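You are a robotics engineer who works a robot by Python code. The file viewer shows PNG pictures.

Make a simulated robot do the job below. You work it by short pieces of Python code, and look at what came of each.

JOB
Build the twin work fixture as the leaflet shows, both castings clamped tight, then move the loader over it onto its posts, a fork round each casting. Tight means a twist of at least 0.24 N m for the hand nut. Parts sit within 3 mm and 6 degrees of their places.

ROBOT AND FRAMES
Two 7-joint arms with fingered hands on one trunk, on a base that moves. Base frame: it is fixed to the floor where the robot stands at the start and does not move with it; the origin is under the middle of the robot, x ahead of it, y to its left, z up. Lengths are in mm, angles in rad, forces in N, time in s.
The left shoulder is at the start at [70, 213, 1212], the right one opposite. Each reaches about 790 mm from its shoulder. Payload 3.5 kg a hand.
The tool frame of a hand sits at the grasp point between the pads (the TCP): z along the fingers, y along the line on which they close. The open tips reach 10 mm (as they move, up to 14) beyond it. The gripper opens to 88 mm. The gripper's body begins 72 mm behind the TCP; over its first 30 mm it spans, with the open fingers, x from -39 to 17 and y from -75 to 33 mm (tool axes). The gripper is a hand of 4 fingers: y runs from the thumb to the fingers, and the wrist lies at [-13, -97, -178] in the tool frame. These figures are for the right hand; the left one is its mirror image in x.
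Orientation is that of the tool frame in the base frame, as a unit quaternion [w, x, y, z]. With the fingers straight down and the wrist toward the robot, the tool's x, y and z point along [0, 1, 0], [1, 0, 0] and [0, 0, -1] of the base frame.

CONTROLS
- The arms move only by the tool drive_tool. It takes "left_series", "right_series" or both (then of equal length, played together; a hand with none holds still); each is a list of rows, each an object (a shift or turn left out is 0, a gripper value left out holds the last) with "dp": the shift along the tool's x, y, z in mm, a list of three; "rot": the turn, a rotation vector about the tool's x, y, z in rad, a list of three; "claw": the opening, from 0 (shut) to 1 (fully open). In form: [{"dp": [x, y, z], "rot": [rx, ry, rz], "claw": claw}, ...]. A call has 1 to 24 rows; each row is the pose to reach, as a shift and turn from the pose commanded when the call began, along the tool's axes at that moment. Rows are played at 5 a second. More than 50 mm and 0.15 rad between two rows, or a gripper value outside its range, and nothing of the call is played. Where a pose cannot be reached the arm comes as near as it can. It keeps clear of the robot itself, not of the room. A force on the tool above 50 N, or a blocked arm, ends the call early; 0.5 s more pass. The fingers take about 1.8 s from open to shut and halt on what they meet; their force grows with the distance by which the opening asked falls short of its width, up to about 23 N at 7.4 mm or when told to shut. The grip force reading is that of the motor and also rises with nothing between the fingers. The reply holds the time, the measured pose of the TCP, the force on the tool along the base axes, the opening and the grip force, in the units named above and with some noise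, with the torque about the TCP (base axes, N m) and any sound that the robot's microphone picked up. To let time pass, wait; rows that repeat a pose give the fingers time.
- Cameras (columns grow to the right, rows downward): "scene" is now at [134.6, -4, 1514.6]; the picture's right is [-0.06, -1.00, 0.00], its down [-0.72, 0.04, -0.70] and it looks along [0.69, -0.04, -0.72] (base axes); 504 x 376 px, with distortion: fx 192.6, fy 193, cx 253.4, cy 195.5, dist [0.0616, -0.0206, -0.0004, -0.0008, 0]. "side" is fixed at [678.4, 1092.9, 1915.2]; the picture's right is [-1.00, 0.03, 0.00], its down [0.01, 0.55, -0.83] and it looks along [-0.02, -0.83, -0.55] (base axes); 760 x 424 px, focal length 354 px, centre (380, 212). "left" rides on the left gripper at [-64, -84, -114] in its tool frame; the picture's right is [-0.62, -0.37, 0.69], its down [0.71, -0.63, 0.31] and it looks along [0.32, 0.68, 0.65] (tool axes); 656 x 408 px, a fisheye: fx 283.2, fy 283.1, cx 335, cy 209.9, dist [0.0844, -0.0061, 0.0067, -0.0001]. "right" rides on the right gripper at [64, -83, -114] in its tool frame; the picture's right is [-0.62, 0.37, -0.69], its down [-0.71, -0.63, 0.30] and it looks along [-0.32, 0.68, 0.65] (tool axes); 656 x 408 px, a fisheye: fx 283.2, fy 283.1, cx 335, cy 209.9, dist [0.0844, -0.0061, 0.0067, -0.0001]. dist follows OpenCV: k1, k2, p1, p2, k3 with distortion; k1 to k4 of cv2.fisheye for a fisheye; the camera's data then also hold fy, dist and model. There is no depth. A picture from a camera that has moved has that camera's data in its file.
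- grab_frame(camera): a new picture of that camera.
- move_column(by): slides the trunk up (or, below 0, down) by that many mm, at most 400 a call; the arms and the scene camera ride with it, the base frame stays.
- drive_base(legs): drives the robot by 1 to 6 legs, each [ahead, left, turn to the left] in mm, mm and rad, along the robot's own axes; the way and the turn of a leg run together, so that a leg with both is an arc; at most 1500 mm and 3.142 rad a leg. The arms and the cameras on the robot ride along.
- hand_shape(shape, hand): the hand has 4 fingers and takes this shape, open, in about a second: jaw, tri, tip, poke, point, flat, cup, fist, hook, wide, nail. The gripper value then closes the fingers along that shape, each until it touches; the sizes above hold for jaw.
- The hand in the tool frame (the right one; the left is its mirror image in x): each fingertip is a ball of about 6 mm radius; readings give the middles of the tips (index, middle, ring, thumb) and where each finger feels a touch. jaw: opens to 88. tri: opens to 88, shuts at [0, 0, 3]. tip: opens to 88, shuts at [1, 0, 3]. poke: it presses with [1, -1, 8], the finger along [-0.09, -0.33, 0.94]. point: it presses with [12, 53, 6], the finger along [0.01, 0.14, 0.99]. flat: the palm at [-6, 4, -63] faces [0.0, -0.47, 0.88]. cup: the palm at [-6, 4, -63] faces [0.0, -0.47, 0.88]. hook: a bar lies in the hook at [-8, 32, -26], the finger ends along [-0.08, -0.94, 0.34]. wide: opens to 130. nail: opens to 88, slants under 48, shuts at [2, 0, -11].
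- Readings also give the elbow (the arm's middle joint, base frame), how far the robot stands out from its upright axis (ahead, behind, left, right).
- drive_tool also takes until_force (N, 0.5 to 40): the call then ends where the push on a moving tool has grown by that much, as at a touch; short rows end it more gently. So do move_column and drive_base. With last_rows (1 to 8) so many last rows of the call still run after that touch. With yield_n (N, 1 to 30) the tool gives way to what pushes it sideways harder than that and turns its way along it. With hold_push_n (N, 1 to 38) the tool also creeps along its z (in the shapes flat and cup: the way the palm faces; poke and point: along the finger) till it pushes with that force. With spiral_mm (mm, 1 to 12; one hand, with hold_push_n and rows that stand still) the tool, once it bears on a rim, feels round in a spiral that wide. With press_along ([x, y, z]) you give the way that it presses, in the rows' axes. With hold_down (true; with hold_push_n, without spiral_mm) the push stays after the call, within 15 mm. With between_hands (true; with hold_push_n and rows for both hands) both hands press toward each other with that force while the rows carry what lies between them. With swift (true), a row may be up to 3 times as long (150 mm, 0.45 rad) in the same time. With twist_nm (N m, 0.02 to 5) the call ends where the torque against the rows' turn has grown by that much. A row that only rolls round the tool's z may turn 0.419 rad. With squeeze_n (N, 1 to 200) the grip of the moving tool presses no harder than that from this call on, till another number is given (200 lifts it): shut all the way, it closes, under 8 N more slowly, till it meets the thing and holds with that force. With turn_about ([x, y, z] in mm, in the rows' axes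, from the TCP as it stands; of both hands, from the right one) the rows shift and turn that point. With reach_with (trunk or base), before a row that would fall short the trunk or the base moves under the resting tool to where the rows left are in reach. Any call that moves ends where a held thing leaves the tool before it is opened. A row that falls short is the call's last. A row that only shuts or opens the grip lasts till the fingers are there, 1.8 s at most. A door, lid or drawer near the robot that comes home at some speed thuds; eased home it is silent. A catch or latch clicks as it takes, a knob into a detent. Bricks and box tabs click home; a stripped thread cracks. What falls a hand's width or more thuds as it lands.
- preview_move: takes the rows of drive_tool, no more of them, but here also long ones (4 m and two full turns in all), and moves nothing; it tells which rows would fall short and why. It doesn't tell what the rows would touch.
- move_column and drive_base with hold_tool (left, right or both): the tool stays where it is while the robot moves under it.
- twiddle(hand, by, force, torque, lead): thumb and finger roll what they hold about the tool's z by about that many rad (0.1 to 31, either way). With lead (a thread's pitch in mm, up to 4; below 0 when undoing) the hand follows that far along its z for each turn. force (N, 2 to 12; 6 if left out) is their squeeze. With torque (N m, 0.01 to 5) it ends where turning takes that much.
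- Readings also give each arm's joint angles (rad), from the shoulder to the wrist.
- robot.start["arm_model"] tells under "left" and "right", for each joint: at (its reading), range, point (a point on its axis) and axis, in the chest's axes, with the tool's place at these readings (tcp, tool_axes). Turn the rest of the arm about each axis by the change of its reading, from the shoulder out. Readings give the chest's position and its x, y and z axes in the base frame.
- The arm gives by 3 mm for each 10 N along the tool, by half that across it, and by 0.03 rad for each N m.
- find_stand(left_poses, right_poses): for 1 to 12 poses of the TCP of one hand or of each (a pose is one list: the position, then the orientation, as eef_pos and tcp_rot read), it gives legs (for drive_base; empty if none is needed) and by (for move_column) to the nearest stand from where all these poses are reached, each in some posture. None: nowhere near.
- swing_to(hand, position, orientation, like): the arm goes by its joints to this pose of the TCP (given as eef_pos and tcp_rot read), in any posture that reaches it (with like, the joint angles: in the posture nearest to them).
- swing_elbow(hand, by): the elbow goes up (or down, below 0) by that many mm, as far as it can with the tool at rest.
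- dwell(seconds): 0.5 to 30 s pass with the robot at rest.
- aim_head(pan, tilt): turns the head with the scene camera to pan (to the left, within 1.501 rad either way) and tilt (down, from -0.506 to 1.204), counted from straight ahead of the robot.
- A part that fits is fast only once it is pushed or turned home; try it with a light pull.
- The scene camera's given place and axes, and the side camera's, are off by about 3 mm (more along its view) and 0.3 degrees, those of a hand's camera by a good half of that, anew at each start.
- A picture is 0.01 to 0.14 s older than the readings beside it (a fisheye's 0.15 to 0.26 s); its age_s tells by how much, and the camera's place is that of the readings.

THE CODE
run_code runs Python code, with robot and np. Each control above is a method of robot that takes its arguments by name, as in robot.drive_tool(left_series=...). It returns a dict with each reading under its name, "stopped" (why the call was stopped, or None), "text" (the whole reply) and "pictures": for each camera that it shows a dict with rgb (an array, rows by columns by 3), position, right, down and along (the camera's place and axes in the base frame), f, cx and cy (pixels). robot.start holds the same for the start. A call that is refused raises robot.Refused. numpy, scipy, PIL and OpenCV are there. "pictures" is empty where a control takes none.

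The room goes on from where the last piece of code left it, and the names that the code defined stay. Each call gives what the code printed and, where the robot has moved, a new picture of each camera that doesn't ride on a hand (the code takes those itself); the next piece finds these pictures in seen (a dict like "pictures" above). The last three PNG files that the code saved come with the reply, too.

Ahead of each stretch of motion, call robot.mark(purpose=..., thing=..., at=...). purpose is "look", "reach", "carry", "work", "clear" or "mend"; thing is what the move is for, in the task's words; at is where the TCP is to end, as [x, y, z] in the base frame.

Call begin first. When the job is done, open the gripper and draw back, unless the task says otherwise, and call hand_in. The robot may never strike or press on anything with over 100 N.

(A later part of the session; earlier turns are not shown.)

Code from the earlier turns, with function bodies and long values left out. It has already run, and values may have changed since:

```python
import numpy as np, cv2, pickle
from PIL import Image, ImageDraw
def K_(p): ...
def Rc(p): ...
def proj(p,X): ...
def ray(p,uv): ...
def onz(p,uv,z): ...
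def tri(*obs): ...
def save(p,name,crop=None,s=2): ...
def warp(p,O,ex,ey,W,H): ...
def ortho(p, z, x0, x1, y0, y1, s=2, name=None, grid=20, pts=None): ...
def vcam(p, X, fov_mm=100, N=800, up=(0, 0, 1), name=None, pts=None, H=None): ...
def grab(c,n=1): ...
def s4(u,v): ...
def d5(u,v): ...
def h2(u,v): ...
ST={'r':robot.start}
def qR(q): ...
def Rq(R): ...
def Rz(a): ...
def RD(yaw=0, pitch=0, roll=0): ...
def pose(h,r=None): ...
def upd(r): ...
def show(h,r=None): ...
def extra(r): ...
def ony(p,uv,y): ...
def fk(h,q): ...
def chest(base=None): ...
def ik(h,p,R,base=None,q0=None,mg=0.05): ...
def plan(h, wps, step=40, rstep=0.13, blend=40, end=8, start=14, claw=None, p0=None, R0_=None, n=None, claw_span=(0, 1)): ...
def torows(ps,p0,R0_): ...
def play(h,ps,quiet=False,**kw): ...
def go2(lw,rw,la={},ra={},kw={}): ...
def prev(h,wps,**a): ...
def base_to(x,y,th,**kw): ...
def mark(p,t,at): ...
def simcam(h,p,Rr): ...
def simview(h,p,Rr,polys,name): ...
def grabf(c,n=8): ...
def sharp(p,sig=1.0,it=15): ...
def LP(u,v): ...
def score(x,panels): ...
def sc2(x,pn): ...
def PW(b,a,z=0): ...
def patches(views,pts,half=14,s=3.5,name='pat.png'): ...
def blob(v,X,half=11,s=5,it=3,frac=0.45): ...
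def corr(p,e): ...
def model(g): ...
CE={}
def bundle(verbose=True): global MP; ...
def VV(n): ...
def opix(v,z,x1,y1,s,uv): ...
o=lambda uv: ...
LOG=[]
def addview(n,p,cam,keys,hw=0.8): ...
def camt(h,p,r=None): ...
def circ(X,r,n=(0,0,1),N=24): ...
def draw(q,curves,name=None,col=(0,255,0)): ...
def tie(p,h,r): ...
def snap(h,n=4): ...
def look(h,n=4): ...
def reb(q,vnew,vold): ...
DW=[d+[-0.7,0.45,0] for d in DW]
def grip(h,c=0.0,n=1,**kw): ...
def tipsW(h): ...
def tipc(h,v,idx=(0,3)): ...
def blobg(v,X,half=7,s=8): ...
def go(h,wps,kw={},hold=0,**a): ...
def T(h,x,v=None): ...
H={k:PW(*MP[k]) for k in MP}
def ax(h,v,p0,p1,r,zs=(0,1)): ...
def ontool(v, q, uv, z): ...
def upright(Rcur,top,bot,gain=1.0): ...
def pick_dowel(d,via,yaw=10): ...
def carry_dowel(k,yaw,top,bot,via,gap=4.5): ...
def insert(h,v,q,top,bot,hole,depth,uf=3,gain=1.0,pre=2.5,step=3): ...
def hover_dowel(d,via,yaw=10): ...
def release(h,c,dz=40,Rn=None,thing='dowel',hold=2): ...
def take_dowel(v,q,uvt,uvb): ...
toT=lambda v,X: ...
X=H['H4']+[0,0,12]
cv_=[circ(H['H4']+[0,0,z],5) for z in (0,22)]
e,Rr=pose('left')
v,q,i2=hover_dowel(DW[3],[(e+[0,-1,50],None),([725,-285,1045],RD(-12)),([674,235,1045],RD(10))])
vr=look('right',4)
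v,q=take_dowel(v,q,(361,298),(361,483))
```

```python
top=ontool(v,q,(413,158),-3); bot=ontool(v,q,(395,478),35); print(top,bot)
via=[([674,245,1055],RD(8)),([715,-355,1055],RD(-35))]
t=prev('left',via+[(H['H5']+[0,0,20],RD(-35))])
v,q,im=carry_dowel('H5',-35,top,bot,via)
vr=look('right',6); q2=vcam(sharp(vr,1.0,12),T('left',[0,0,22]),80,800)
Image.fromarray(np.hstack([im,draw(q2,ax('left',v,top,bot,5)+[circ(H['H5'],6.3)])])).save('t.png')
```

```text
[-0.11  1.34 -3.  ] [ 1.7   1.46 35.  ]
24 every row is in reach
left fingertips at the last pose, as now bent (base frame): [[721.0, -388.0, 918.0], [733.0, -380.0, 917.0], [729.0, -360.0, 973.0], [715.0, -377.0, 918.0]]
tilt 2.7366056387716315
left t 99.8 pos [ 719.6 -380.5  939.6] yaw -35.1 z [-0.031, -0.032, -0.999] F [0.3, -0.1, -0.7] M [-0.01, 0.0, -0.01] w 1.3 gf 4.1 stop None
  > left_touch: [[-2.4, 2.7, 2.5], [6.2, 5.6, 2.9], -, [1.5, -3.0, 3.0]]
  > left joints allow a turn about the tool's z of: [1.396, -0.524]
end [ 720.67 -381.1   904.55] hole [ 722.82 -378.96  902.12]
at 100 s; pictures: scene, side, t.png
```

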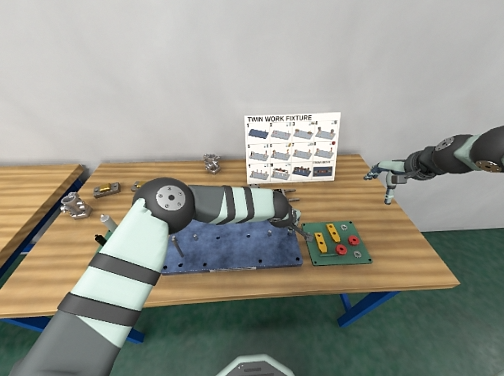

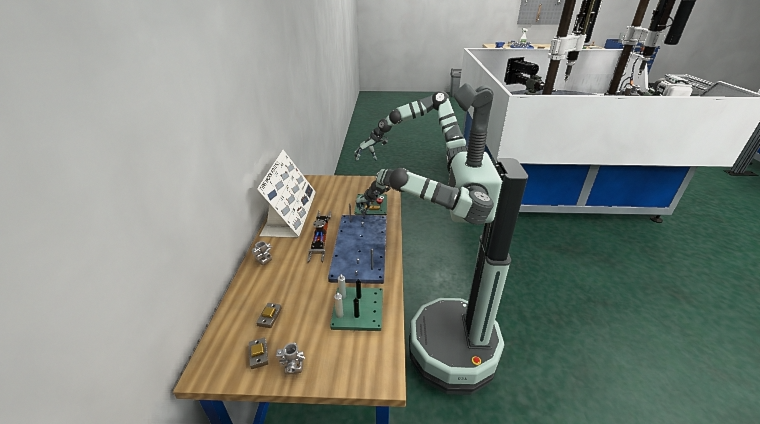

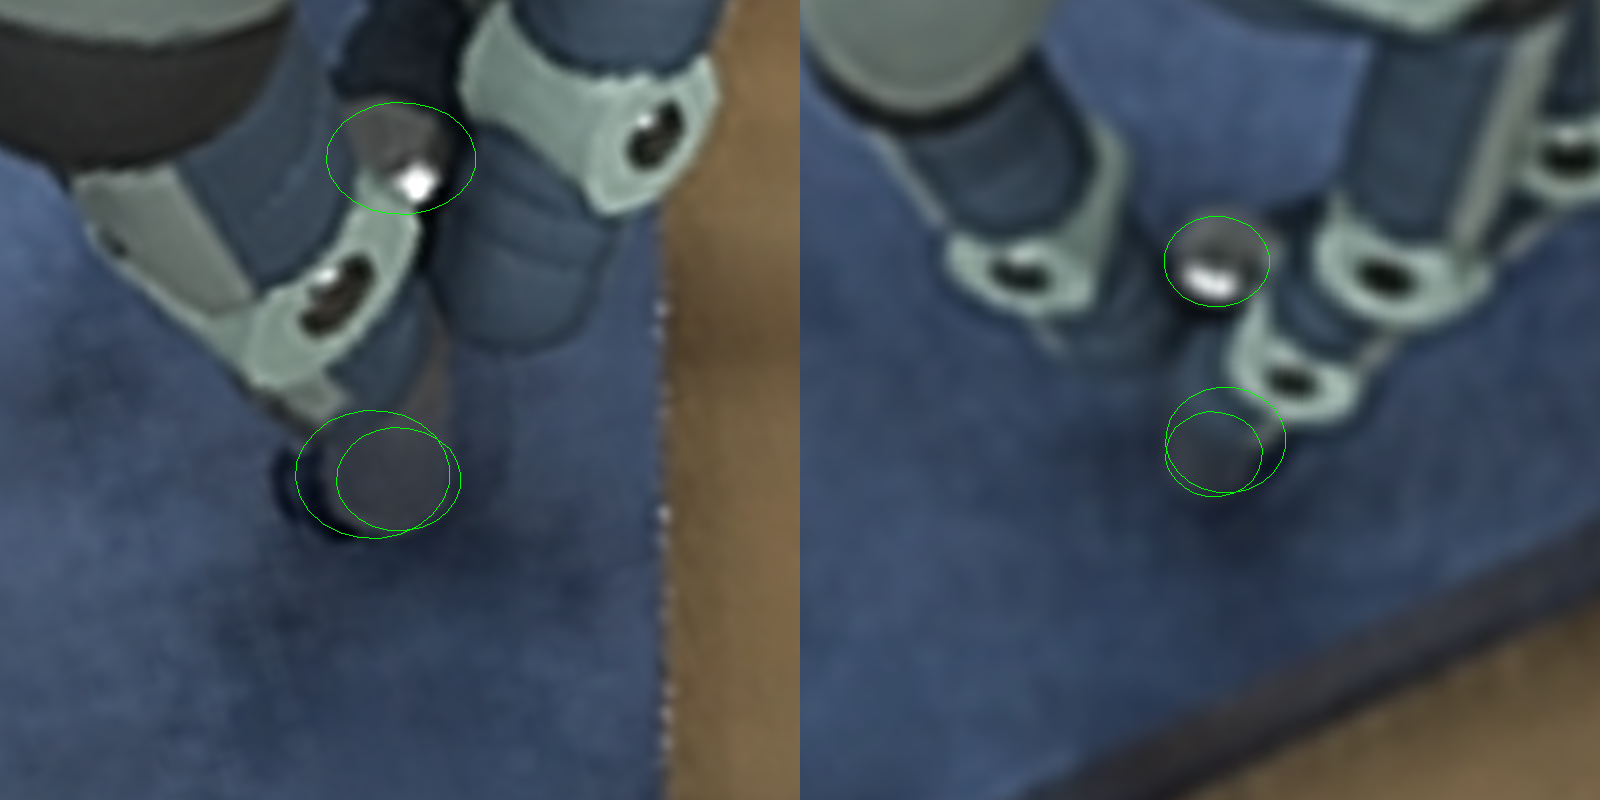

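```python
top=ontool(v,q,(392,153),-3); bot=ontool(v,q,(382,481),35); hole=onz(q,(349,481),902.1); print(top,bot,hole)
insert('left',v,q,top,bot,hole,20,gain=0.5)
vr=look('right',4); X=H['H5']+[0,0,12]; v=look('left',4)
cv_=[circ(H['H5']+[0,0,z],5) for z in (0,22)]
Image.fromarray(np.hstack([draw(vcam(sharp(v,0.8,8),X,60,800),cv_),draw(vcam(sharp(vr,1.0,12),X,80,800),cv_)])).save('t.png')
```

```text
[ 0.62  1.33 -3.  ] [ 2.67  0.5  35.  ] [ 722.06 -377.04  902.1 ]
tilt 1.7 shift [ 1.62  2.71 -2.41]
left t 102.6 pos [ 722.4 -378.1  920.6] yaw -35.3 z [-0.018, -0.048, -0.999] F [0.2, -0.9, 1.3] M [0.0, -0.02, -0.02] w 2.3 gf 4.0 stop stopped in row 10 (left hand): the force on the tool changed by as much as was asked; the commanded pose now lies on the row's line, as far along as the tool got
  > left_touch: [[-2.5, 2.5, 3.2], [5.3, 6.1, 3.4], -, [1.1, -3.1, 2.1]]
  > left joints allow a turn about the tool's z of: [1.396, -0.524]
  > stopped in row 10 (left hand): the force on the tool changed by as much as was asked; the commanded pose now lies on the row's line, as far along as the tool got
end [ 723.71 -377.88  885.52] [[-7.2, 2.6, 3.0], [7.7, 9.1, 2.9], [20.9, -5.9, -52.6], [-0.6, -8.0, 1.9]]
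at 103 s; pictures: scene, side, t.png
```

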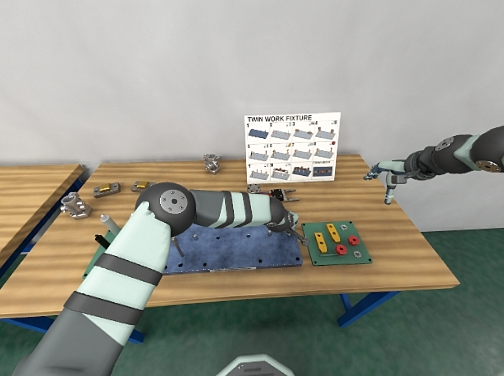

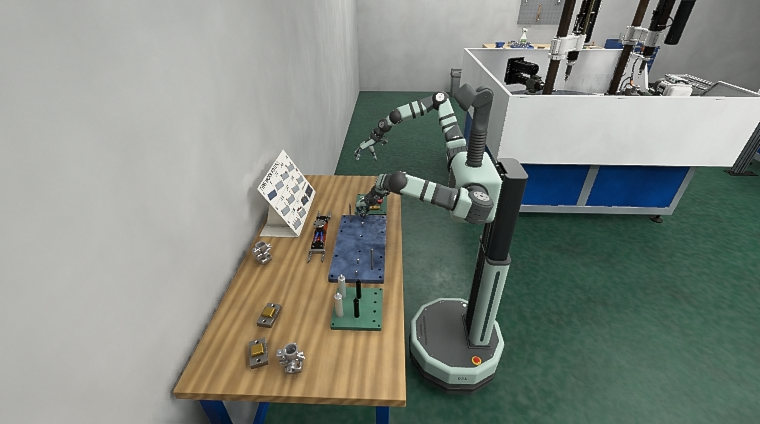

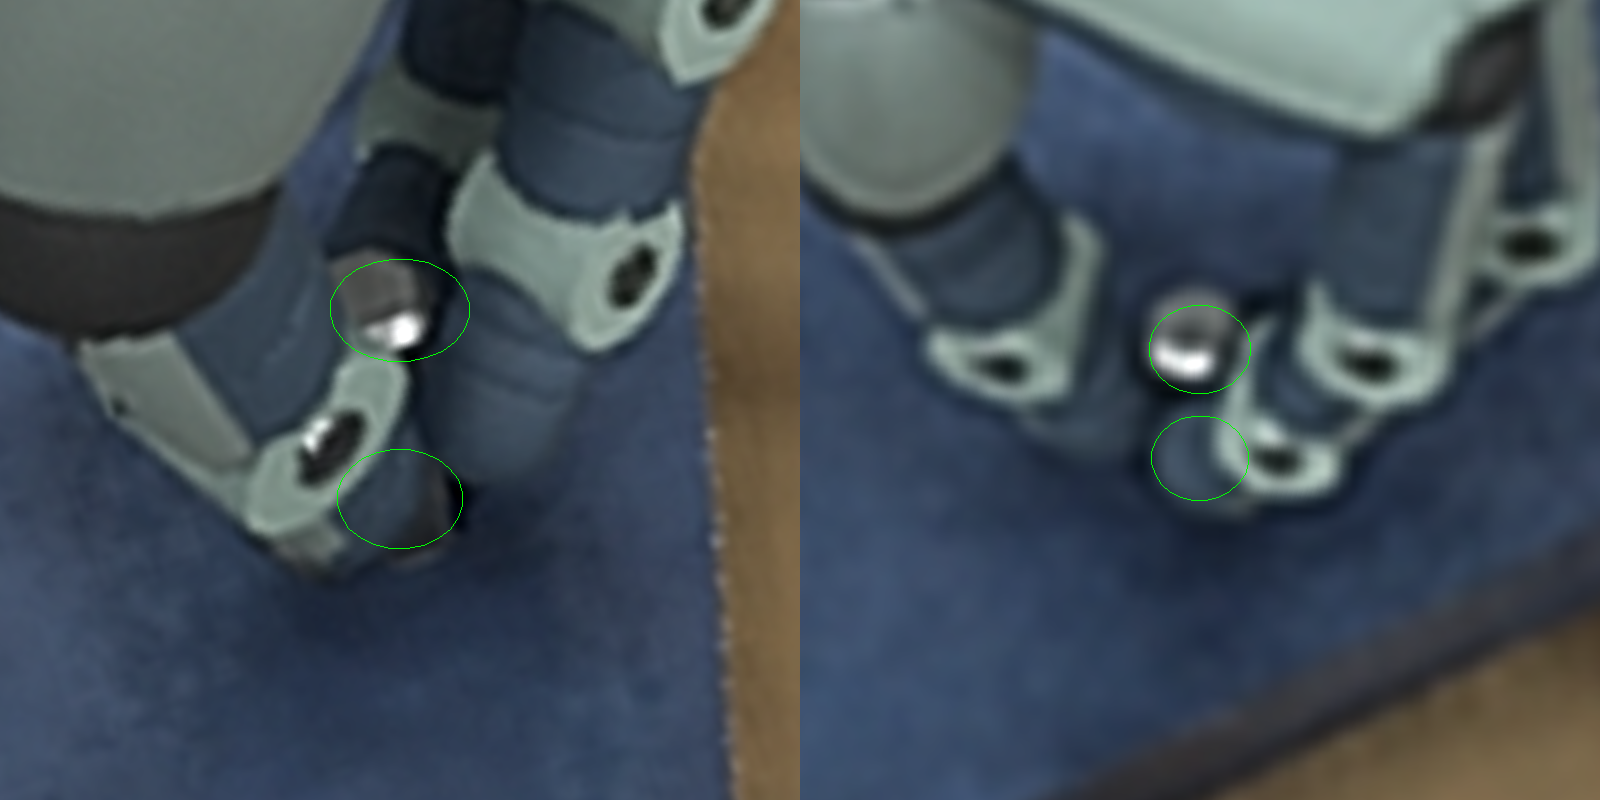

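```python
L0,L1,R0v,R1v=VV('L0'),VV('L1'),VV('R0'),VV('R1')
N1=np.array([1055,225,905.]); N2=np.array([1062,372,905.])
QA=[vcam(sharp(x,0.8,10),N1,140,520) for x in (L0,L1,R0v)]
Dv=VV('D'); QB=[vcam(sharp(L0,0.8,10),N2,140,520),vcam(Dv,N2,140,520),vcam(Dv,N1,140,520)]
Image.fromarray(np.vstack([np.hstack([x['rgb'] for x in QA]),np.hstack([x['rgb'] for x in QB])])).save('t.png')
C1=np.array([920,415,925.]); C2=np.array([1145,-90,925.])
def LV(i): h,p,r=LOG[i]; return corr(tie(p,h,r),CE[h])
for i,(h,p,r) in enumerate(LOG): print(i,h,r['clock'],r[h+'_eef_pos'],proj(p,[C1,C2,N1,N2]).round().tolist())
```

```text
0 left 12.3 [672.0, 128.5, 959.1] [[202.0, 223.0], [369.0, -54.0], [267.0, 103.0], [224.0, 158.0]]
1 right 12.3 [709.7, -597.8, 1120.3] [[-8.0, -169.0], [191.0, -55.0], [82.0, -123.0], [60.0, -149.0]]
2 left 14.6 [669.7, 128.5, 918.6] [[179.0, 216.0], [353.0, -70.0], [247.0, 92.0], [206.0, 150.0]]
3 left 16.2 [667.0, 126.7, 916.9] [[179.0, 216.0], [351.0, -70.0], [246.0, 92.0], [205.0, 150.0]]
4 left 17.1 [667.4, 128.2, 917.0] [[179.0, 215.0], [352.0, -71.0], [247.0, 91.0], [206.0, 149.0]]
5 left 22.5 [673.5, 129.0, 932.8] [[188.0, 221.0], [361.0, -63.0], [256.0, 98.0], [214.0, 155.0]]
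6 left 25.4 [672.0, 128.9, 917.8] [[179.0, 218.0], [353.0, -70.0], [247.0, 93.0], [205.0, 151.0]]
7 left 27.8 [662.4, 127.6, 947.0] [[195.0, 218.0], [362.0, -59.0], [260.0, 98.0], [218.0, 154.0]]
8 left 30.8 [669.7, 128.0, 928.8] [[186.0, 219.0], [357.0, -65.0], [253.0, 96.0], [211.0, 153.0]]
9 left 31.3 [669.8, 127.9, 928.9] [[186.0, 219.0], [357.0, -65.0], [253.0, 96.0], [211.0, 153.0]]
10 left 33.7 [668.9, 128.7, 920.4] [[182.0, 217.0], [355.0, -68.0], [250.0, 93.0], [209.0, 151.0]]
11 left 35.1 [668.1, 129.0, 949.2] [[196.0, 221.0], [365.0, -56.0], [262.0, 101.0], [220.0, 156.0]]
12 left 37.9 [746.8, 29.9, 946.2] [[168.0, 331.0], [303.0, 23.0], [217.0, 203.0], [185.0, 256.0]]
13 left 39.0 [744.5, 30.5, 942.9] [[149.0, 327.0], [310.0, 28.0], [209.0, 200.0], [172.0, 252.0]]
14 left 41.7 [744.9, 31.9, 918.5] [[136.0, 324.0], [301.0, 19.0], [198.0, 195.0], [162.0, 249.0]]
15 left 42.7 [744.6, 31.6, 919.3] [[138.0, 325.0], [303.0, 20.0], [200.0, 195.0], [164.0, 249.0]]
16 left 46.0 [742.7, 29.3, 959.0] [[174.0, 330.0], [309.0, 27.0], [223.0, 204.0], [190.0, 256.0]]
17 left 51.8 [672.2, 172.9, 919.4] [[190.0, 201.0], [374.0, -87.0], [264.0, 73.0], [218.0, 135.0]]
18 left 53.4 [672.9, 173.5, 945.7] [[206.0, 207.0], [385.0, -74.0], [277.0, 82.0], [230.0, 141.0]]
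19 left 57.7 [742.1, -45.0, 942.6] [[176.0, 238.0], [344.0, -32.0], [232.0, 137.0], [201.0, 173.0]]
20 left 60.9 [743.9, -44.1, 918.7] [[162.0, 235.0], [336.0, -41.0], [220.0, 132.0], [190.0, 169.0]]
21 left 63.7 [744.8, -44.1, 961.5] [[182.0, 241.0], [357.0, -20.0], [241.0, 142.0], [208.0, 176.0]]
22 left 67.8 [674.5, 214.8, 935.2] [[212.0, 188.0], [398.0, -96.0], [288.0, 59.0], [238.0, 122.0]]
23 left 71.5 [674.5, 214.9, 945.5] [[218.0, 191.0], [402.0, -91.0], [293.0, 62.0], [242.0, 125.0]]
24 left 78.1 [728.7, -306.9, 942.1] [[129.0, 469.0], [173.0, 230.0], [144.0, 373.0], [133.0, 406.0]]
25 right 78.1 [708.8, -599.7, 1120.5] [[-9.0, -169.0], [190.0, -56.0], [81.0, -123.0], [59.0, -150.0]]
26 left 80.9 [730.3, -302.6, 919.5] [[118.0, 470.0], [162.0, 226.0], [133.0, 373.0], [123.0, 406.0]]
27 right 80.9 [709.2, -599.7, 1120.4] [[-9.0, -169.0], [190.0, -56.0], [81.0, -123.0], [58.0, -150.0]]
28 left 88.7 [679.1, 259.8, 934.9] [[227.0, 171.0], [418.0, -112.0], [307.0, 38.0], [252.0, 106.0]]
29 right 88.7 [709.7, -599.3, 1119.5] [[-9.0, -168.0], [190.0, -55.0], [81.0, -123.0], [59.0, -149.0]]
30 left 92.4 [677.4, 259.8, 946.4] [[233.0, 175.0], [421.0, -106.0], [312.0, 44.0], [256.0, 110.0]]
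31 left 99.8 [719.6, -380.5, 939.6] [[137.0, 613.0], [138.0, 348.0], [134.0, 502.0], [129.0, 540.0]]
32 right 99.8 [709.5, -599.9, 1121.3] [[-8.0, -169.0], [190.0, -56.0], [81.0, -123.0], [59.0, -150.0]]
33 right 102.6 [709.4, -599.9, 1121.3] [[-8.0, -169.0], [190.0, -56.0], [81.0, -123.0], [59.0, -150.0]]
34 left 102.6 [722.4, -378.1, 920.6] [[123.0, 618.0], [129.0, 347.0], [123.0, 505.0], [117.0, 543.0]]
at 103 s; pictures: t.png
```

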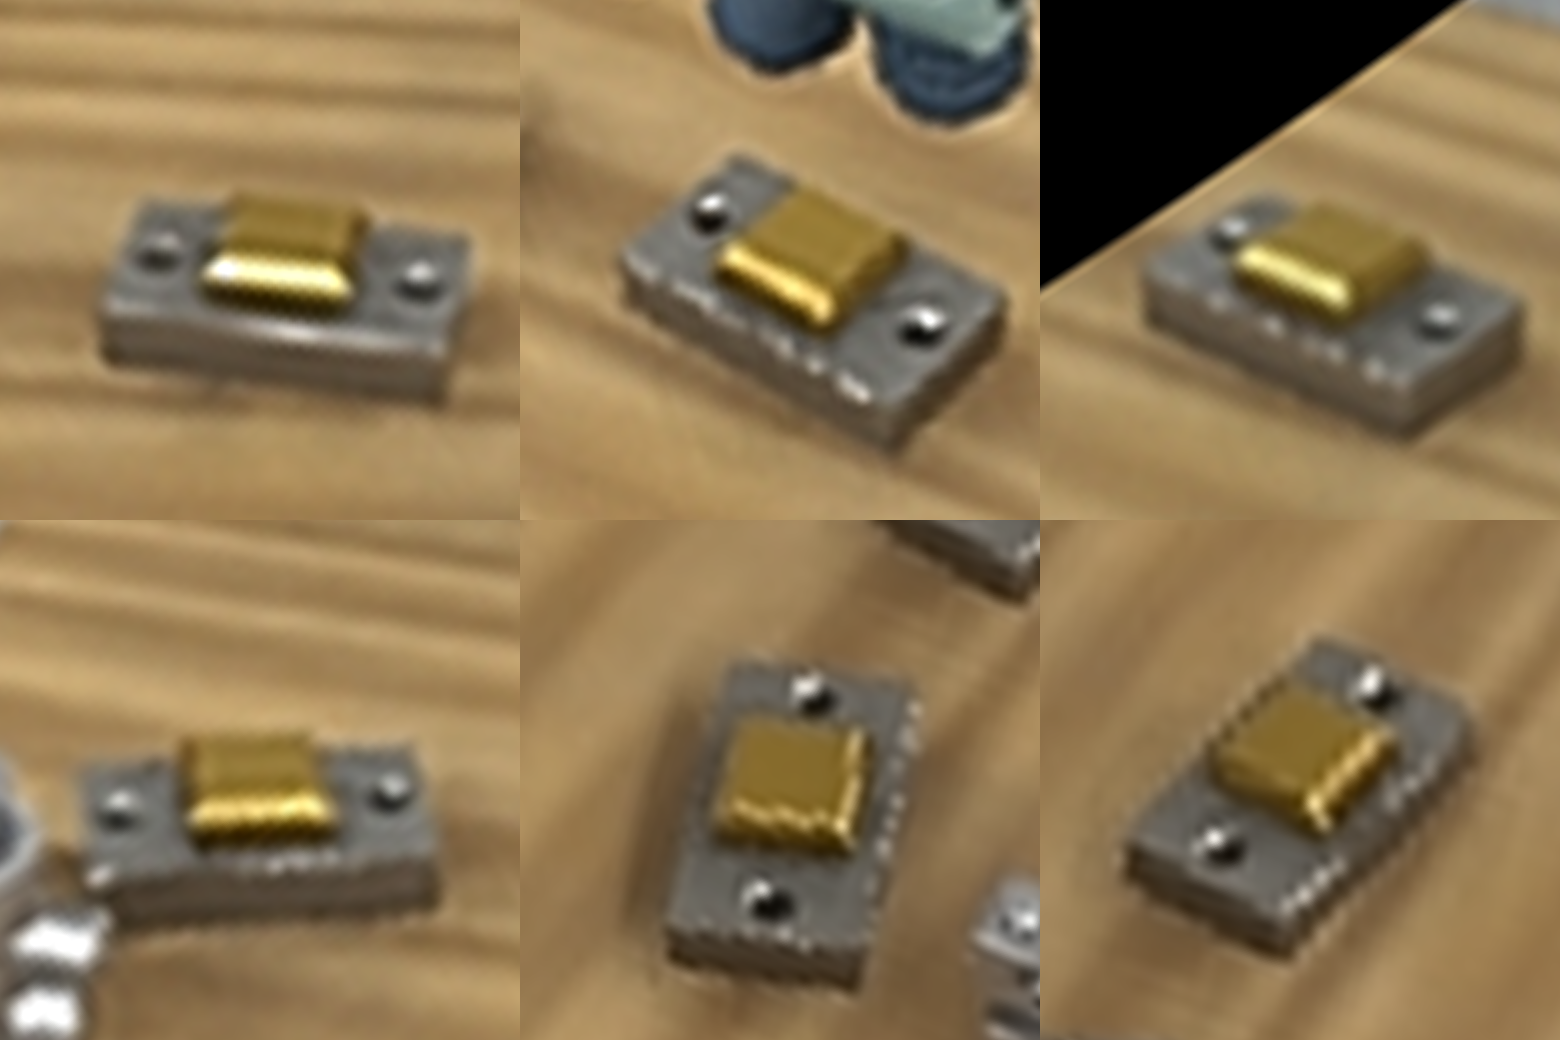

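```python
n1a=tri((QA[0],(160,249)),(QA[1],(190,212)),(QA[2],(194,230)),(QB[2],(180,325))); n1b=tri((QA[0],(421,279)),(QA[1],(403,326)),(QA[2],(401,320)),(QB[2],(333,168)))
n2a=tri((QB[0],(119,288)),(QB[1],(247,382))); n2b=tri((QB[0],(390,273)),(QB[1],(291,174)))
print(n1a,n1b,n2a,n2b)
print('pad top',tri((QA[0],(291,228)),(QA[1],(295,233)),(QA[2],(295,238)),(QB[2],(258,224))))
print('corners',tri((QA[0],(448,347)),(QA[1],(370,413)),(QA[2],(366,386)),(QB[2],(433,190))),tri((QA[0],(442,400)),(QA[1],(372,453)),(QA[2],(366,440))),tri((QA[0],(100,310)),(QA[1],(99,255)),(QA[2],(99,265)),(QB[2],(250,398))),tri((QA[0],(472,238)),(QA[1],(488,298)),(QA[2],(486,302))))
ims=[vcam(sharp(x,0.8,10),C2,130,520) for x in (L0,L1,R1v,LV(16),LV(24),Dv)]
Image.fromarray(np.vstack([np.hstack([x['rgb'] for x in ims[:3]]),np.hstack([x['rgb'] for x in ims[3:]])])).save('t.png'); QC2=ims
ims=[vcam(sharp(x,0.8,10),C1,130,520) for x in (L0,VV('S1'),Dv)]; QC1=ims
ims2=[vcam(sharp(x,0.8,10),C1,130,520) for x in (LV(28),LV(30))]+[vcam(sharp(LV(28),0.8,10),N2,140,520)]
Image.fromarray(np.vstack([np.hstack([x['rgb'] for x in ims]),np.hstack([x['rgb'] for x in ims2])])).save('t2.png')
```

```text
(array([1066.83,  252.  ,  901.03]), [0.4, 0.6, 0.4, 0.2]) (array([1052.01,  181.68,  900.64]), [0.1, 0.6, 0.5, 0.2]) (array([1047.04,  407.46,  900.97]), [0.0, 0.0]) (array([1070.53,  337.76,  899.96]), [0.1, 0.1])
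pad top (array([1059.84,  217.23,  911.81]), [0.7, 1.7, 0.4, 1.8])
corners (array([1022.91,  177.28,  898.79]), [1.2, 1.0, 1.2, 1.3]) (array([1023.26,  177.45,  881.46]), [0.4, 0.7, 0.8]) (array([1040.47,  267.23,  899.95]), [0.7, 1.5, 0.5, 1.0]) (array([1074.18,  166.44,  898.16]), [0.3, 0.3, 0.6])
at 103 s; pictures: t.png, t2.png
```

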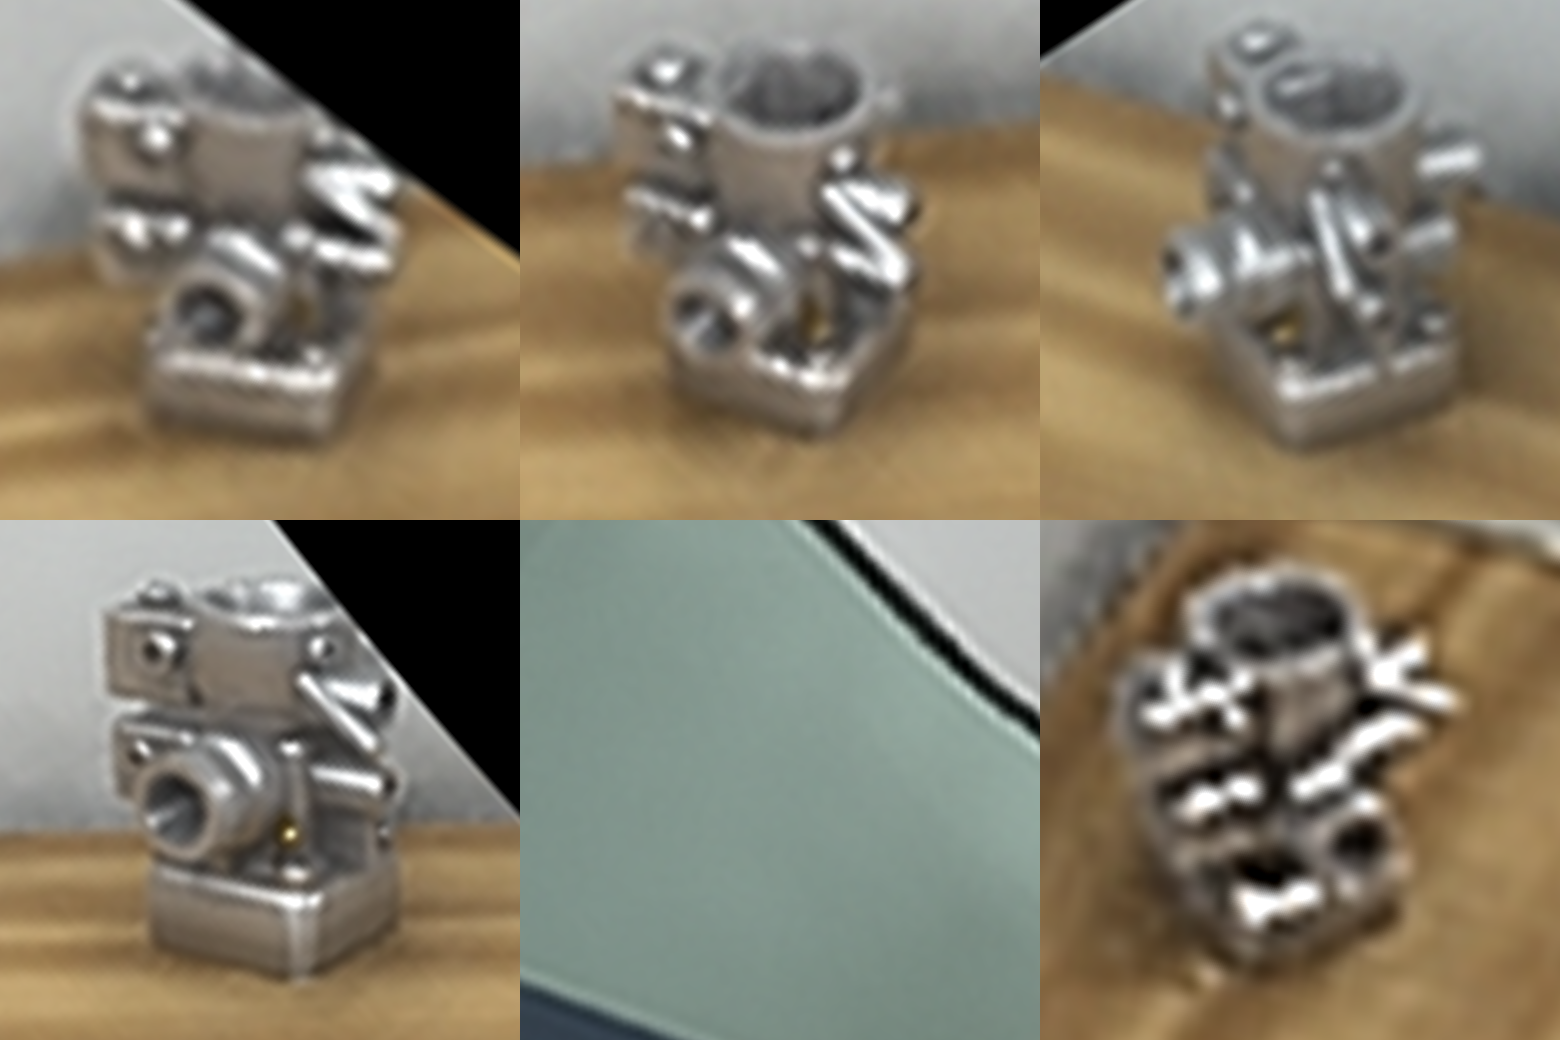

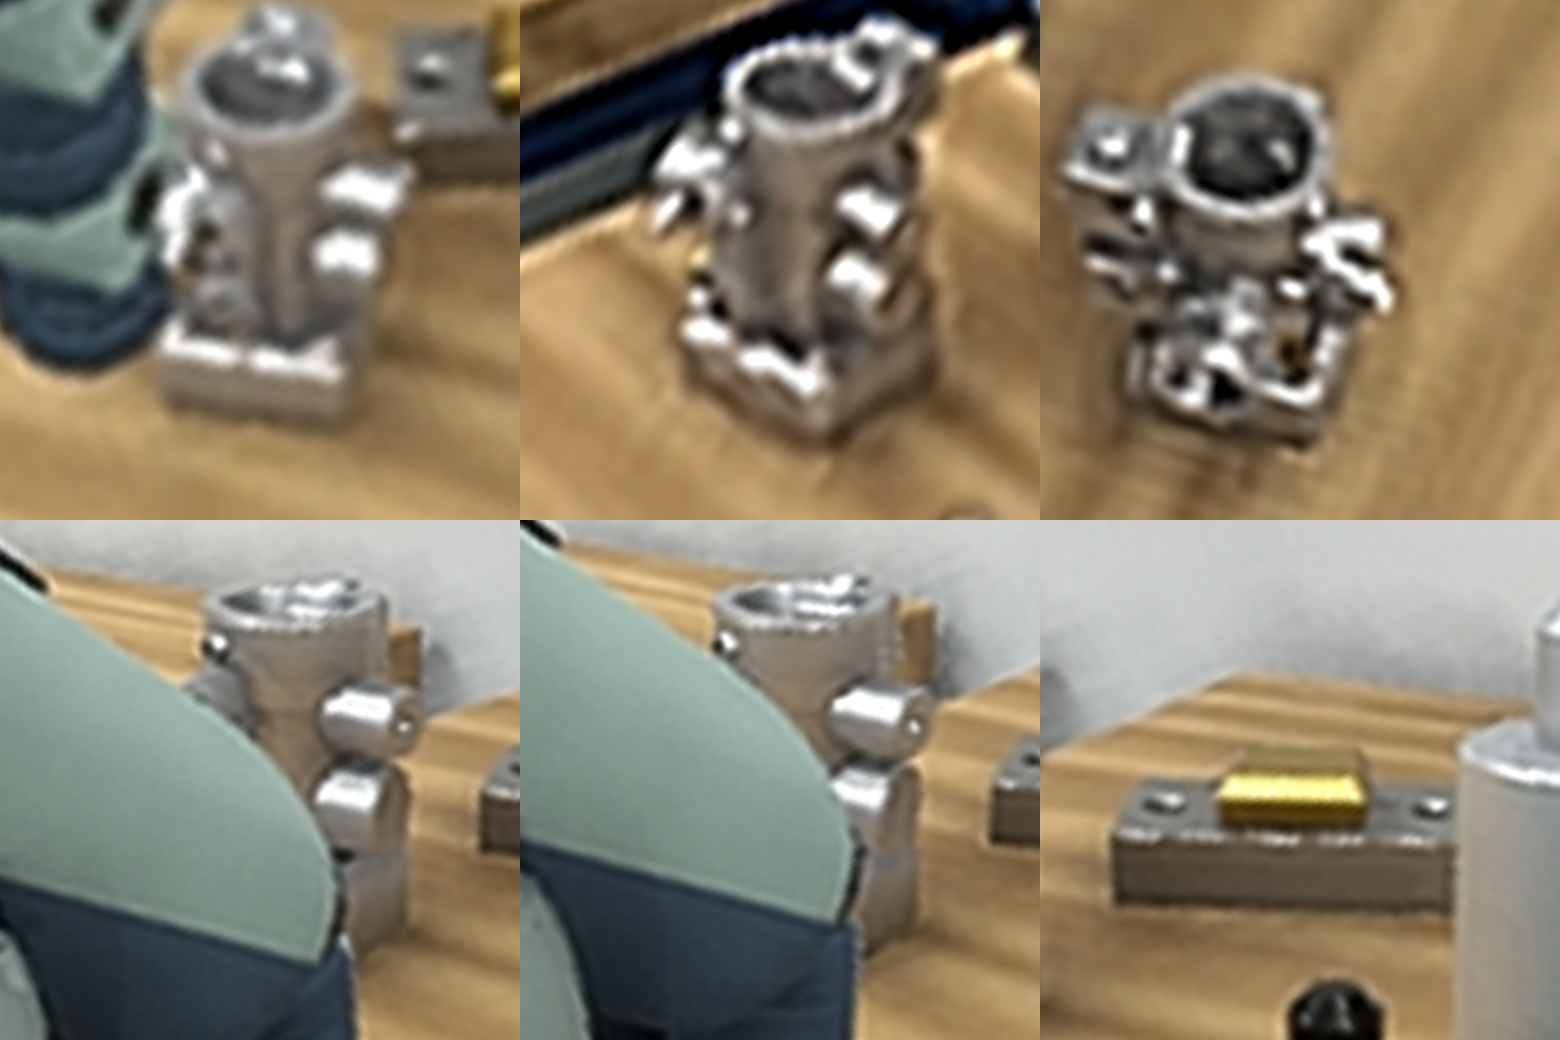

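```python
def toolplane(v,e,Rr,x,name=None,s=3.2):
    # picture on the tool plane x=const: right=+y, down=+z
    y0,y1,z0,z1=-150,90,-200,30
    a=warp(v,e+Rr@np.array([x,y0,z0]),Rr[:,1]/s,Rr[:,2]/s,int((y1-y0)*s),int((z1-z0)*s))
    im=Image.fromarray(a); d=ImageDraw.Draw(im)
    for y in range(-140,90,20):
        d.text(((y-y0)*s-8,0),str(y),fill=(255,0,0))
        for z in range(-180,30,20):
            u,w=(y-y0)*s,(z-z0)*s; d.line([(u-2,w),(u+2,w)],fill=(255,0,255)); d.line([(u,w-2),(u,w+2)],fill=(255,0,255)); d.text((0,w-5),str(z),fill=(255,0,0))
    return np.array(im)
e,Rr=pose('left',robot.start); i1=toolplane(VV('D'),e,Rr,10); i2=toolplane(VV('S0'),e,Rr,0)
e,Rr=pose('right',LOG[1][2]); i3=toolplane(corr(grabf('side',4),CE['side']),e,Rr,0); i4=toolplane(corr(grabf('scene',4),CE['scene']),e,Rr,0)
Image.fromarray(np.vstack([np.hstack([i1,i2]),np.hstack([i3,i4])])).save('t.png')
S0=VV('S0')
print('legs',onz(S0,(185,293),0),onz(S0,(152,293),0),onz(S0,(361,292),0),onz(S0,(147,240),850))
print('edge',onz(S0,s4(15,603),882),onz(S0,s4(1508,600),882),onz(VV('S1'),(250,295),882))
```

```text
legs [640.5  461.38   0.  ] [659.35 696.09   0.  ] [ 570.74 -808.04    0.  ] [558.3  379.53 850.  ]
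edge [592.03 533.86 882.  ] [ 508.33 -860.59  882.  ] [ 539.94 -215.36  882.  ]
at 103 s; pictures: t.png
```

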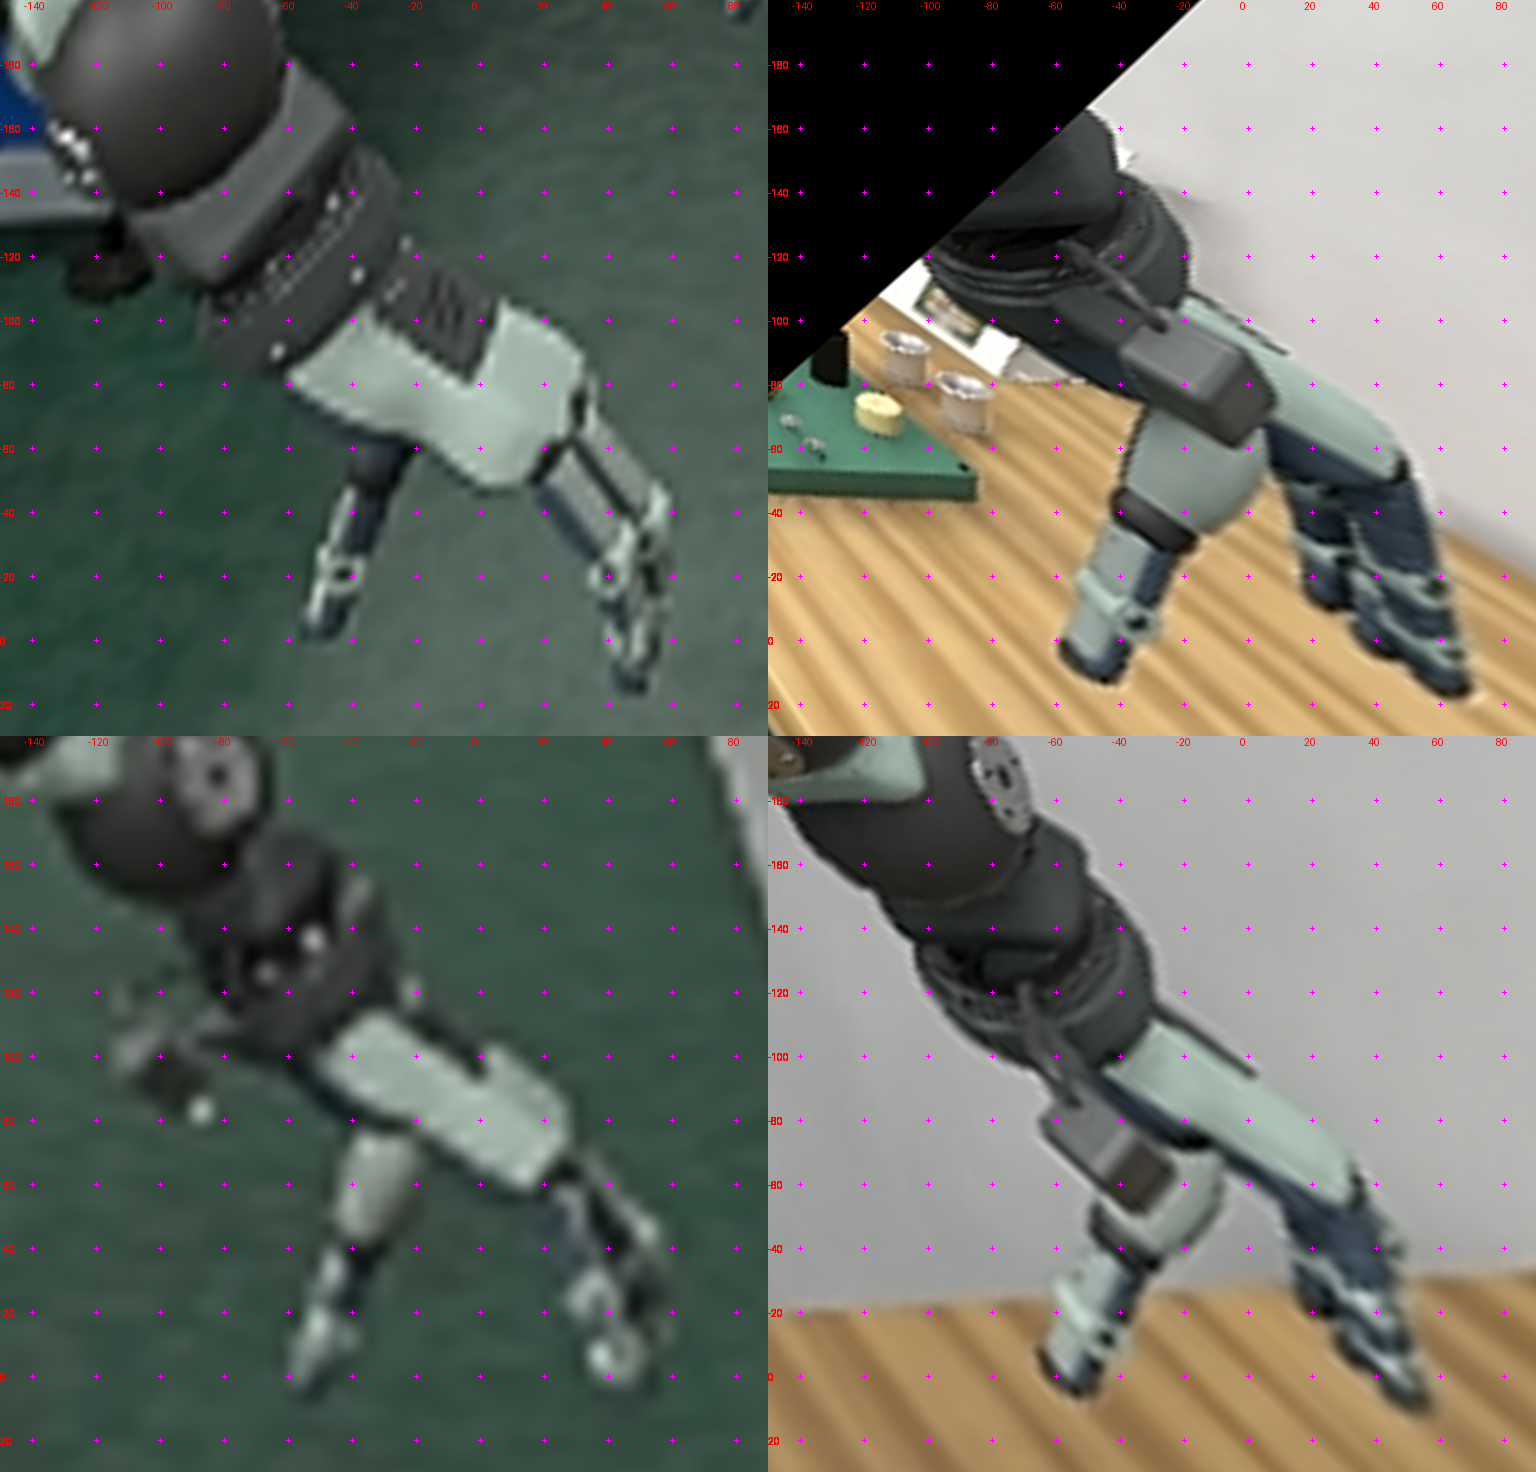

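```python
NS={'N1':(np.array([1059.4,216.8,900]),-11.9),'N2':(np.array([1058.8,372.6,900]),18.6)}
for B in [(400,225,-0.06),(400,215,0.1),(410,190,0.2),(390,200,0.25)]:
    print(B,'leg',round(np.hypot(640-B[0],461-B[1])))
    for z in (897,1000):
        print('  R',ik('right',[1059,217,z],RD(-12),B,q0=[2,0,1,1.2,0.7,0,0]))
        print('  L',ik('left',[1059,373,z],RD(18.6),B,q0=[2,0.5,0.6,1.2,0.5,0,0]))
```

```text
(400, 225, -0.06) leg 337
  R (array([ 1.4 , -0.35,  1.64,  0.21,  0.87,  0.52, -1.08]), 0.0, array([ 725.23,  118.98, 1168.31]))
  L (array([ 1.83,  0.13,  0.56,  1.19,  0.69,  0.08, -0.  ]), 0.0, array([ 771.25,  438.78, 1264.09]))
  R (array([ 1.77, -0.35,  0.92,  0.52,  1.04, -0.13, -0.39]), 0.2, array([ 728.14,  114.48, 1247.31]))
  L (array([ 2.07,  0.16,  0.59,  1.29,  0.79, -0.06, -0.02]), 0.0, array([ 750.16,  447.1 , 1332.02]))
(400, 215, 0.1) leg 344
  R (array([ 1.7 , -0.14,  0.72,  0.88,  0.86,  0.02, -0.07]), 0.0, array([ 770.65,   96.53, 1227.31]))
  L (array([ 1.74, -0.1 ,  0.55,  0.92,  0.66, -0.06, -0.07]), 0.0, array([ 740.35,  418.82, 1238.09]))
  R (array([ 1.94, -0.1 ,  0.77,  1.  ,  0.96, -0.1 , -0.07]), 0.0, array([ 760.96,   86.46, 1297.06]))
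  L (array([ 1.99, -0.06,  0.59,  1.05,  0.74, -0.18, -0.08]), 0.0, array([ 725.39,  425.47, 1309.03]))
(410, 190, 0.2) leg 355
  R (array([ 1.74, -0.03,  0.74,  1.05,  0.91,  0.1 ,  0.03]), 0.0, array([ 799.75,   80.74, 1242.1 ]))
  L (array([ 1.72, -0.18,  0.53,  0.85,  0.62, -0.11, -0.11]), 0.0, array([ 729.23,  403.74, 1229.97]))
  R (array([ 1.98, -0.  ,  0.79,  1.15,  1.01, -0.03,  0.02]), 0.0, array([ 787.06,   69.38, 1310.48]))
  L (array([ 1.97, -0.14,  0.59,  0.98,  0.7 , -0.23, -0.11]), 0.0, array([ 715.8 ,  409.98, 1302.19]))
(390, 200, 0.25) leg 361
  R (array([ 1.74,  0.05,  0.72,  1.04,  0.88,  0.09, -0.  ]), 0.0, array([ 792.31,   86.54, 1241.74]))
  L (array([ 1.54, -0.35,  0.41,  0.41,  0.6 , -0.34, -0.17]), 3.4, array([ 693.79,  380.57, 1177.06]))
  R (array([ 1.97,  0.08,  0.76,  1.14,  0.99, -0.03, -0.02]), 0.0, array([ 779.78,   74.93, 1309.3 ]))
  L (array([ 1.85, -0.33,  0.39,  0.65,  0.6 , -0.46, -0.06]), 0.0, array([ 692.05,  385.19, 1262.87]))
at 103 s; pictures: none, as the robot has not moved
```

```python
e,Rr=pose('left'); mark('clear','dowel',[750,60,1080]); grip('left',0.27,1)
go('left',[(e+[0,0,50],None),([720,-350,1070],RD(-30)),([750,75,1085],RD(10))],step=42)
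vr=look('right',4); cv_=[circ(H[k]+[0,0,z],5) for z in (0,22) for k in ('H4','H5')]
_=draw(vcam(sharp(vr,1.0,12),(H['H4']+H['H5'])/2,140,800),cv_,'t.png')
mark('reach','nests',[905,-100,1120])
r=upd(robot.hand_shape(shape='jaw',hand='left'))
base_to(420,215,0.08); show('left'); show('right')
```

```text
left t 104.2 pos [ 721.5 -375.1  919. ] yaw -35.3 z [-0.018, -0.048, -0.999] F [0.5, -0.3, 0.2] M [0.0, 0.01, 0.01] w 23.5 gf 0.0 stop None
  > left joints allow a turn about the tool's z of: [1.396, -0.524]
  tips [[-7.1, 17.8, 2.6], [8.6, 17.8, 3.7], [20.3, -5.7, -46.1], [0.1, -17.8, 1.8]]
left t 108.5 pos [ 749.6   75.2 1085.6] yaw 9.8 z [-0.001, -0.002, -1.0] F [-0.1, -0.7, 0.2] M [0.02, 0.0, 0.0] w 23.7 gf 0.0 stop None
  > left joints allow a turn about the tool's z of: [4.189, -4.189]
base [418.2, 210.7, 0.078] None
left t 112.6 pos [ 912.8  549.1 1084.3] yaw 17.8 z [-0.004, -0.002, -1.0] F [-0.4, 0.2, -1.1] M [-0.01, 0.02, 0.01] w 86.9 gf 0.1 stop None
right t 112.6 pos [ 965.  -122.  1120.9] yaw 8.0 z [-0.003, 0.003, -1.0] F [-0.2, 0.2, -0.8] M [-0.01, -0.01, -0.01] w 87.8 gf 0.1 stop None
at 113 s; pictures: scene, side, t.png
```

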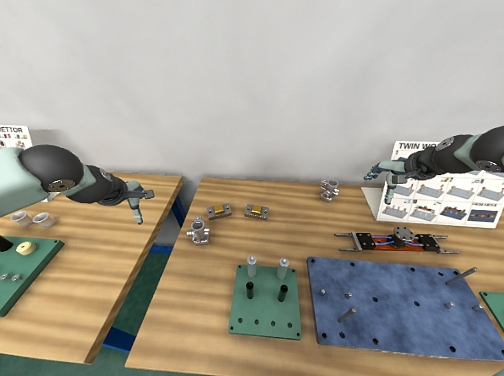

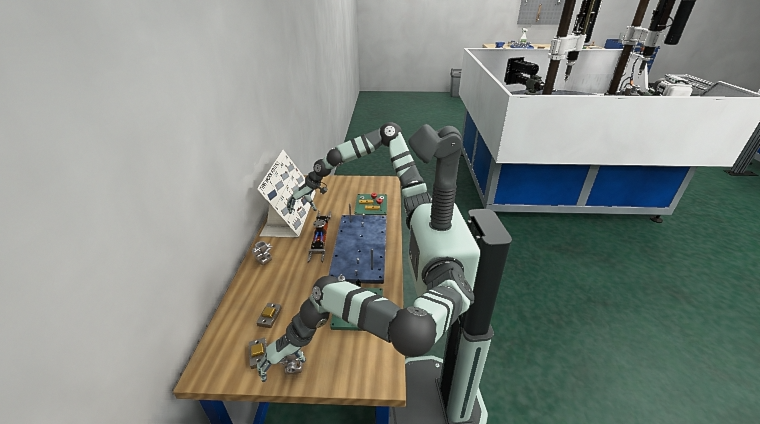

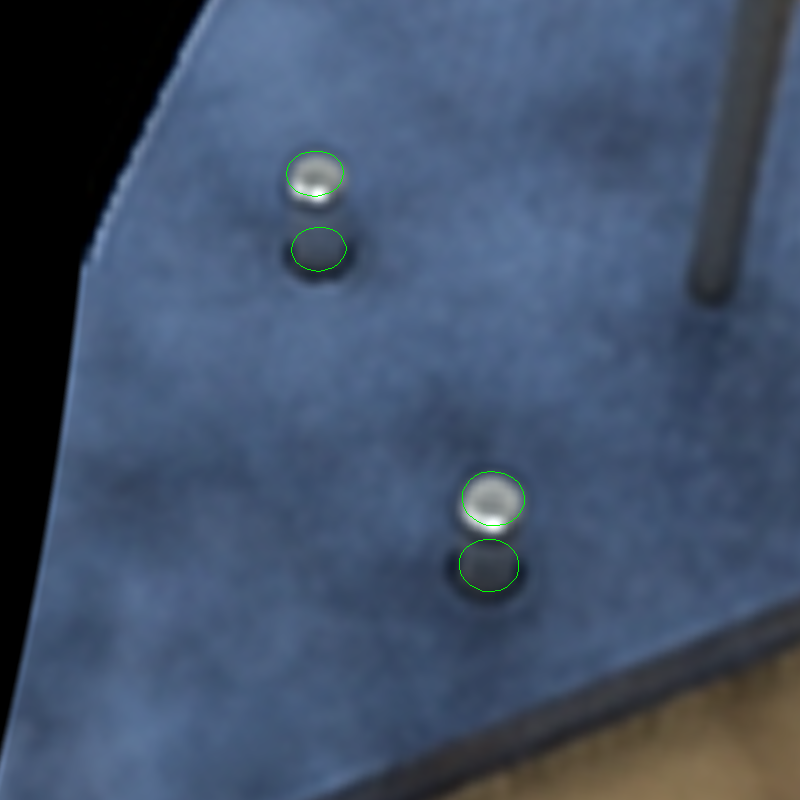

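```python
A_L=look('left',8); A_R=look('right',8); A_S=corr(grabf('scene',8),CE['scene'])
save(A_L,'l.png'); save(A_R,'r.png')
c,yw=NS['N1']
wps=[([1010,120,1060],RD(-5)),([c[0]-3,c[1],1000],RD(yw)),([c[0],c[1],945],RD(yw))]
prev('right',wps+[([c[0],c[1],896],RD(yw))])
mark('reach','nest',[c[0],c[1],897])
go('right',wps,step=40,claw=0.85,hold=2)
v=look('right',6)
def box(c,yaw,a,b,z):
    Rm=Rz(np.radians(yaw)); return np.array([np.r_[c[:2],0]+Rm@np.array([x*a,y*b,0])+[0,0,z] for x,y in[(1,1),(1,-1),(-1,-1),(-1,1),(1,1)]])
def nestc(c,yaw,z0):
    Rm=Rz(np.radians(yaw)); cc=np.r_[c[:2],z0+18]
    return [box(c,yaw,26,48,z0),box(c,yaw,26,48,z0+18),box(c,yaw,17,17,z0+30),circ(cc+Rm@[0,36,0],6.3),circ(cc-Rm@[0,36,0],6.3)]
q=vcam(sharp(v,1.0,12),c,150,1000); _=draw(q,nestc(c,yw,882)+tipc('right',v,(0,1,2,3)),'t.png')
```

```text
15 every row is in reach
right fingertips at the last pose, as now bent (base frame): [[1109.0, 211.0, 894.0], [1107.0, 197.0, 893.0], [1104.0, 183.0, 896.0], [1011.0, 227.0, 894.0]]
right t 116.8 pos [1060.4  217.1  945.5] yaw -12.0 z [0.002, 0.001, -1.0] F [0.9, -0.6, -0.2] M [-0.03, 0.03, 0.02] w 75.1 gf 0.0 stop None
  > right joints allow a turn about the tool's z of: [0.349, -1.745]
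at 117 s; pictures: scene, side, l.png, r.png, t.png
```

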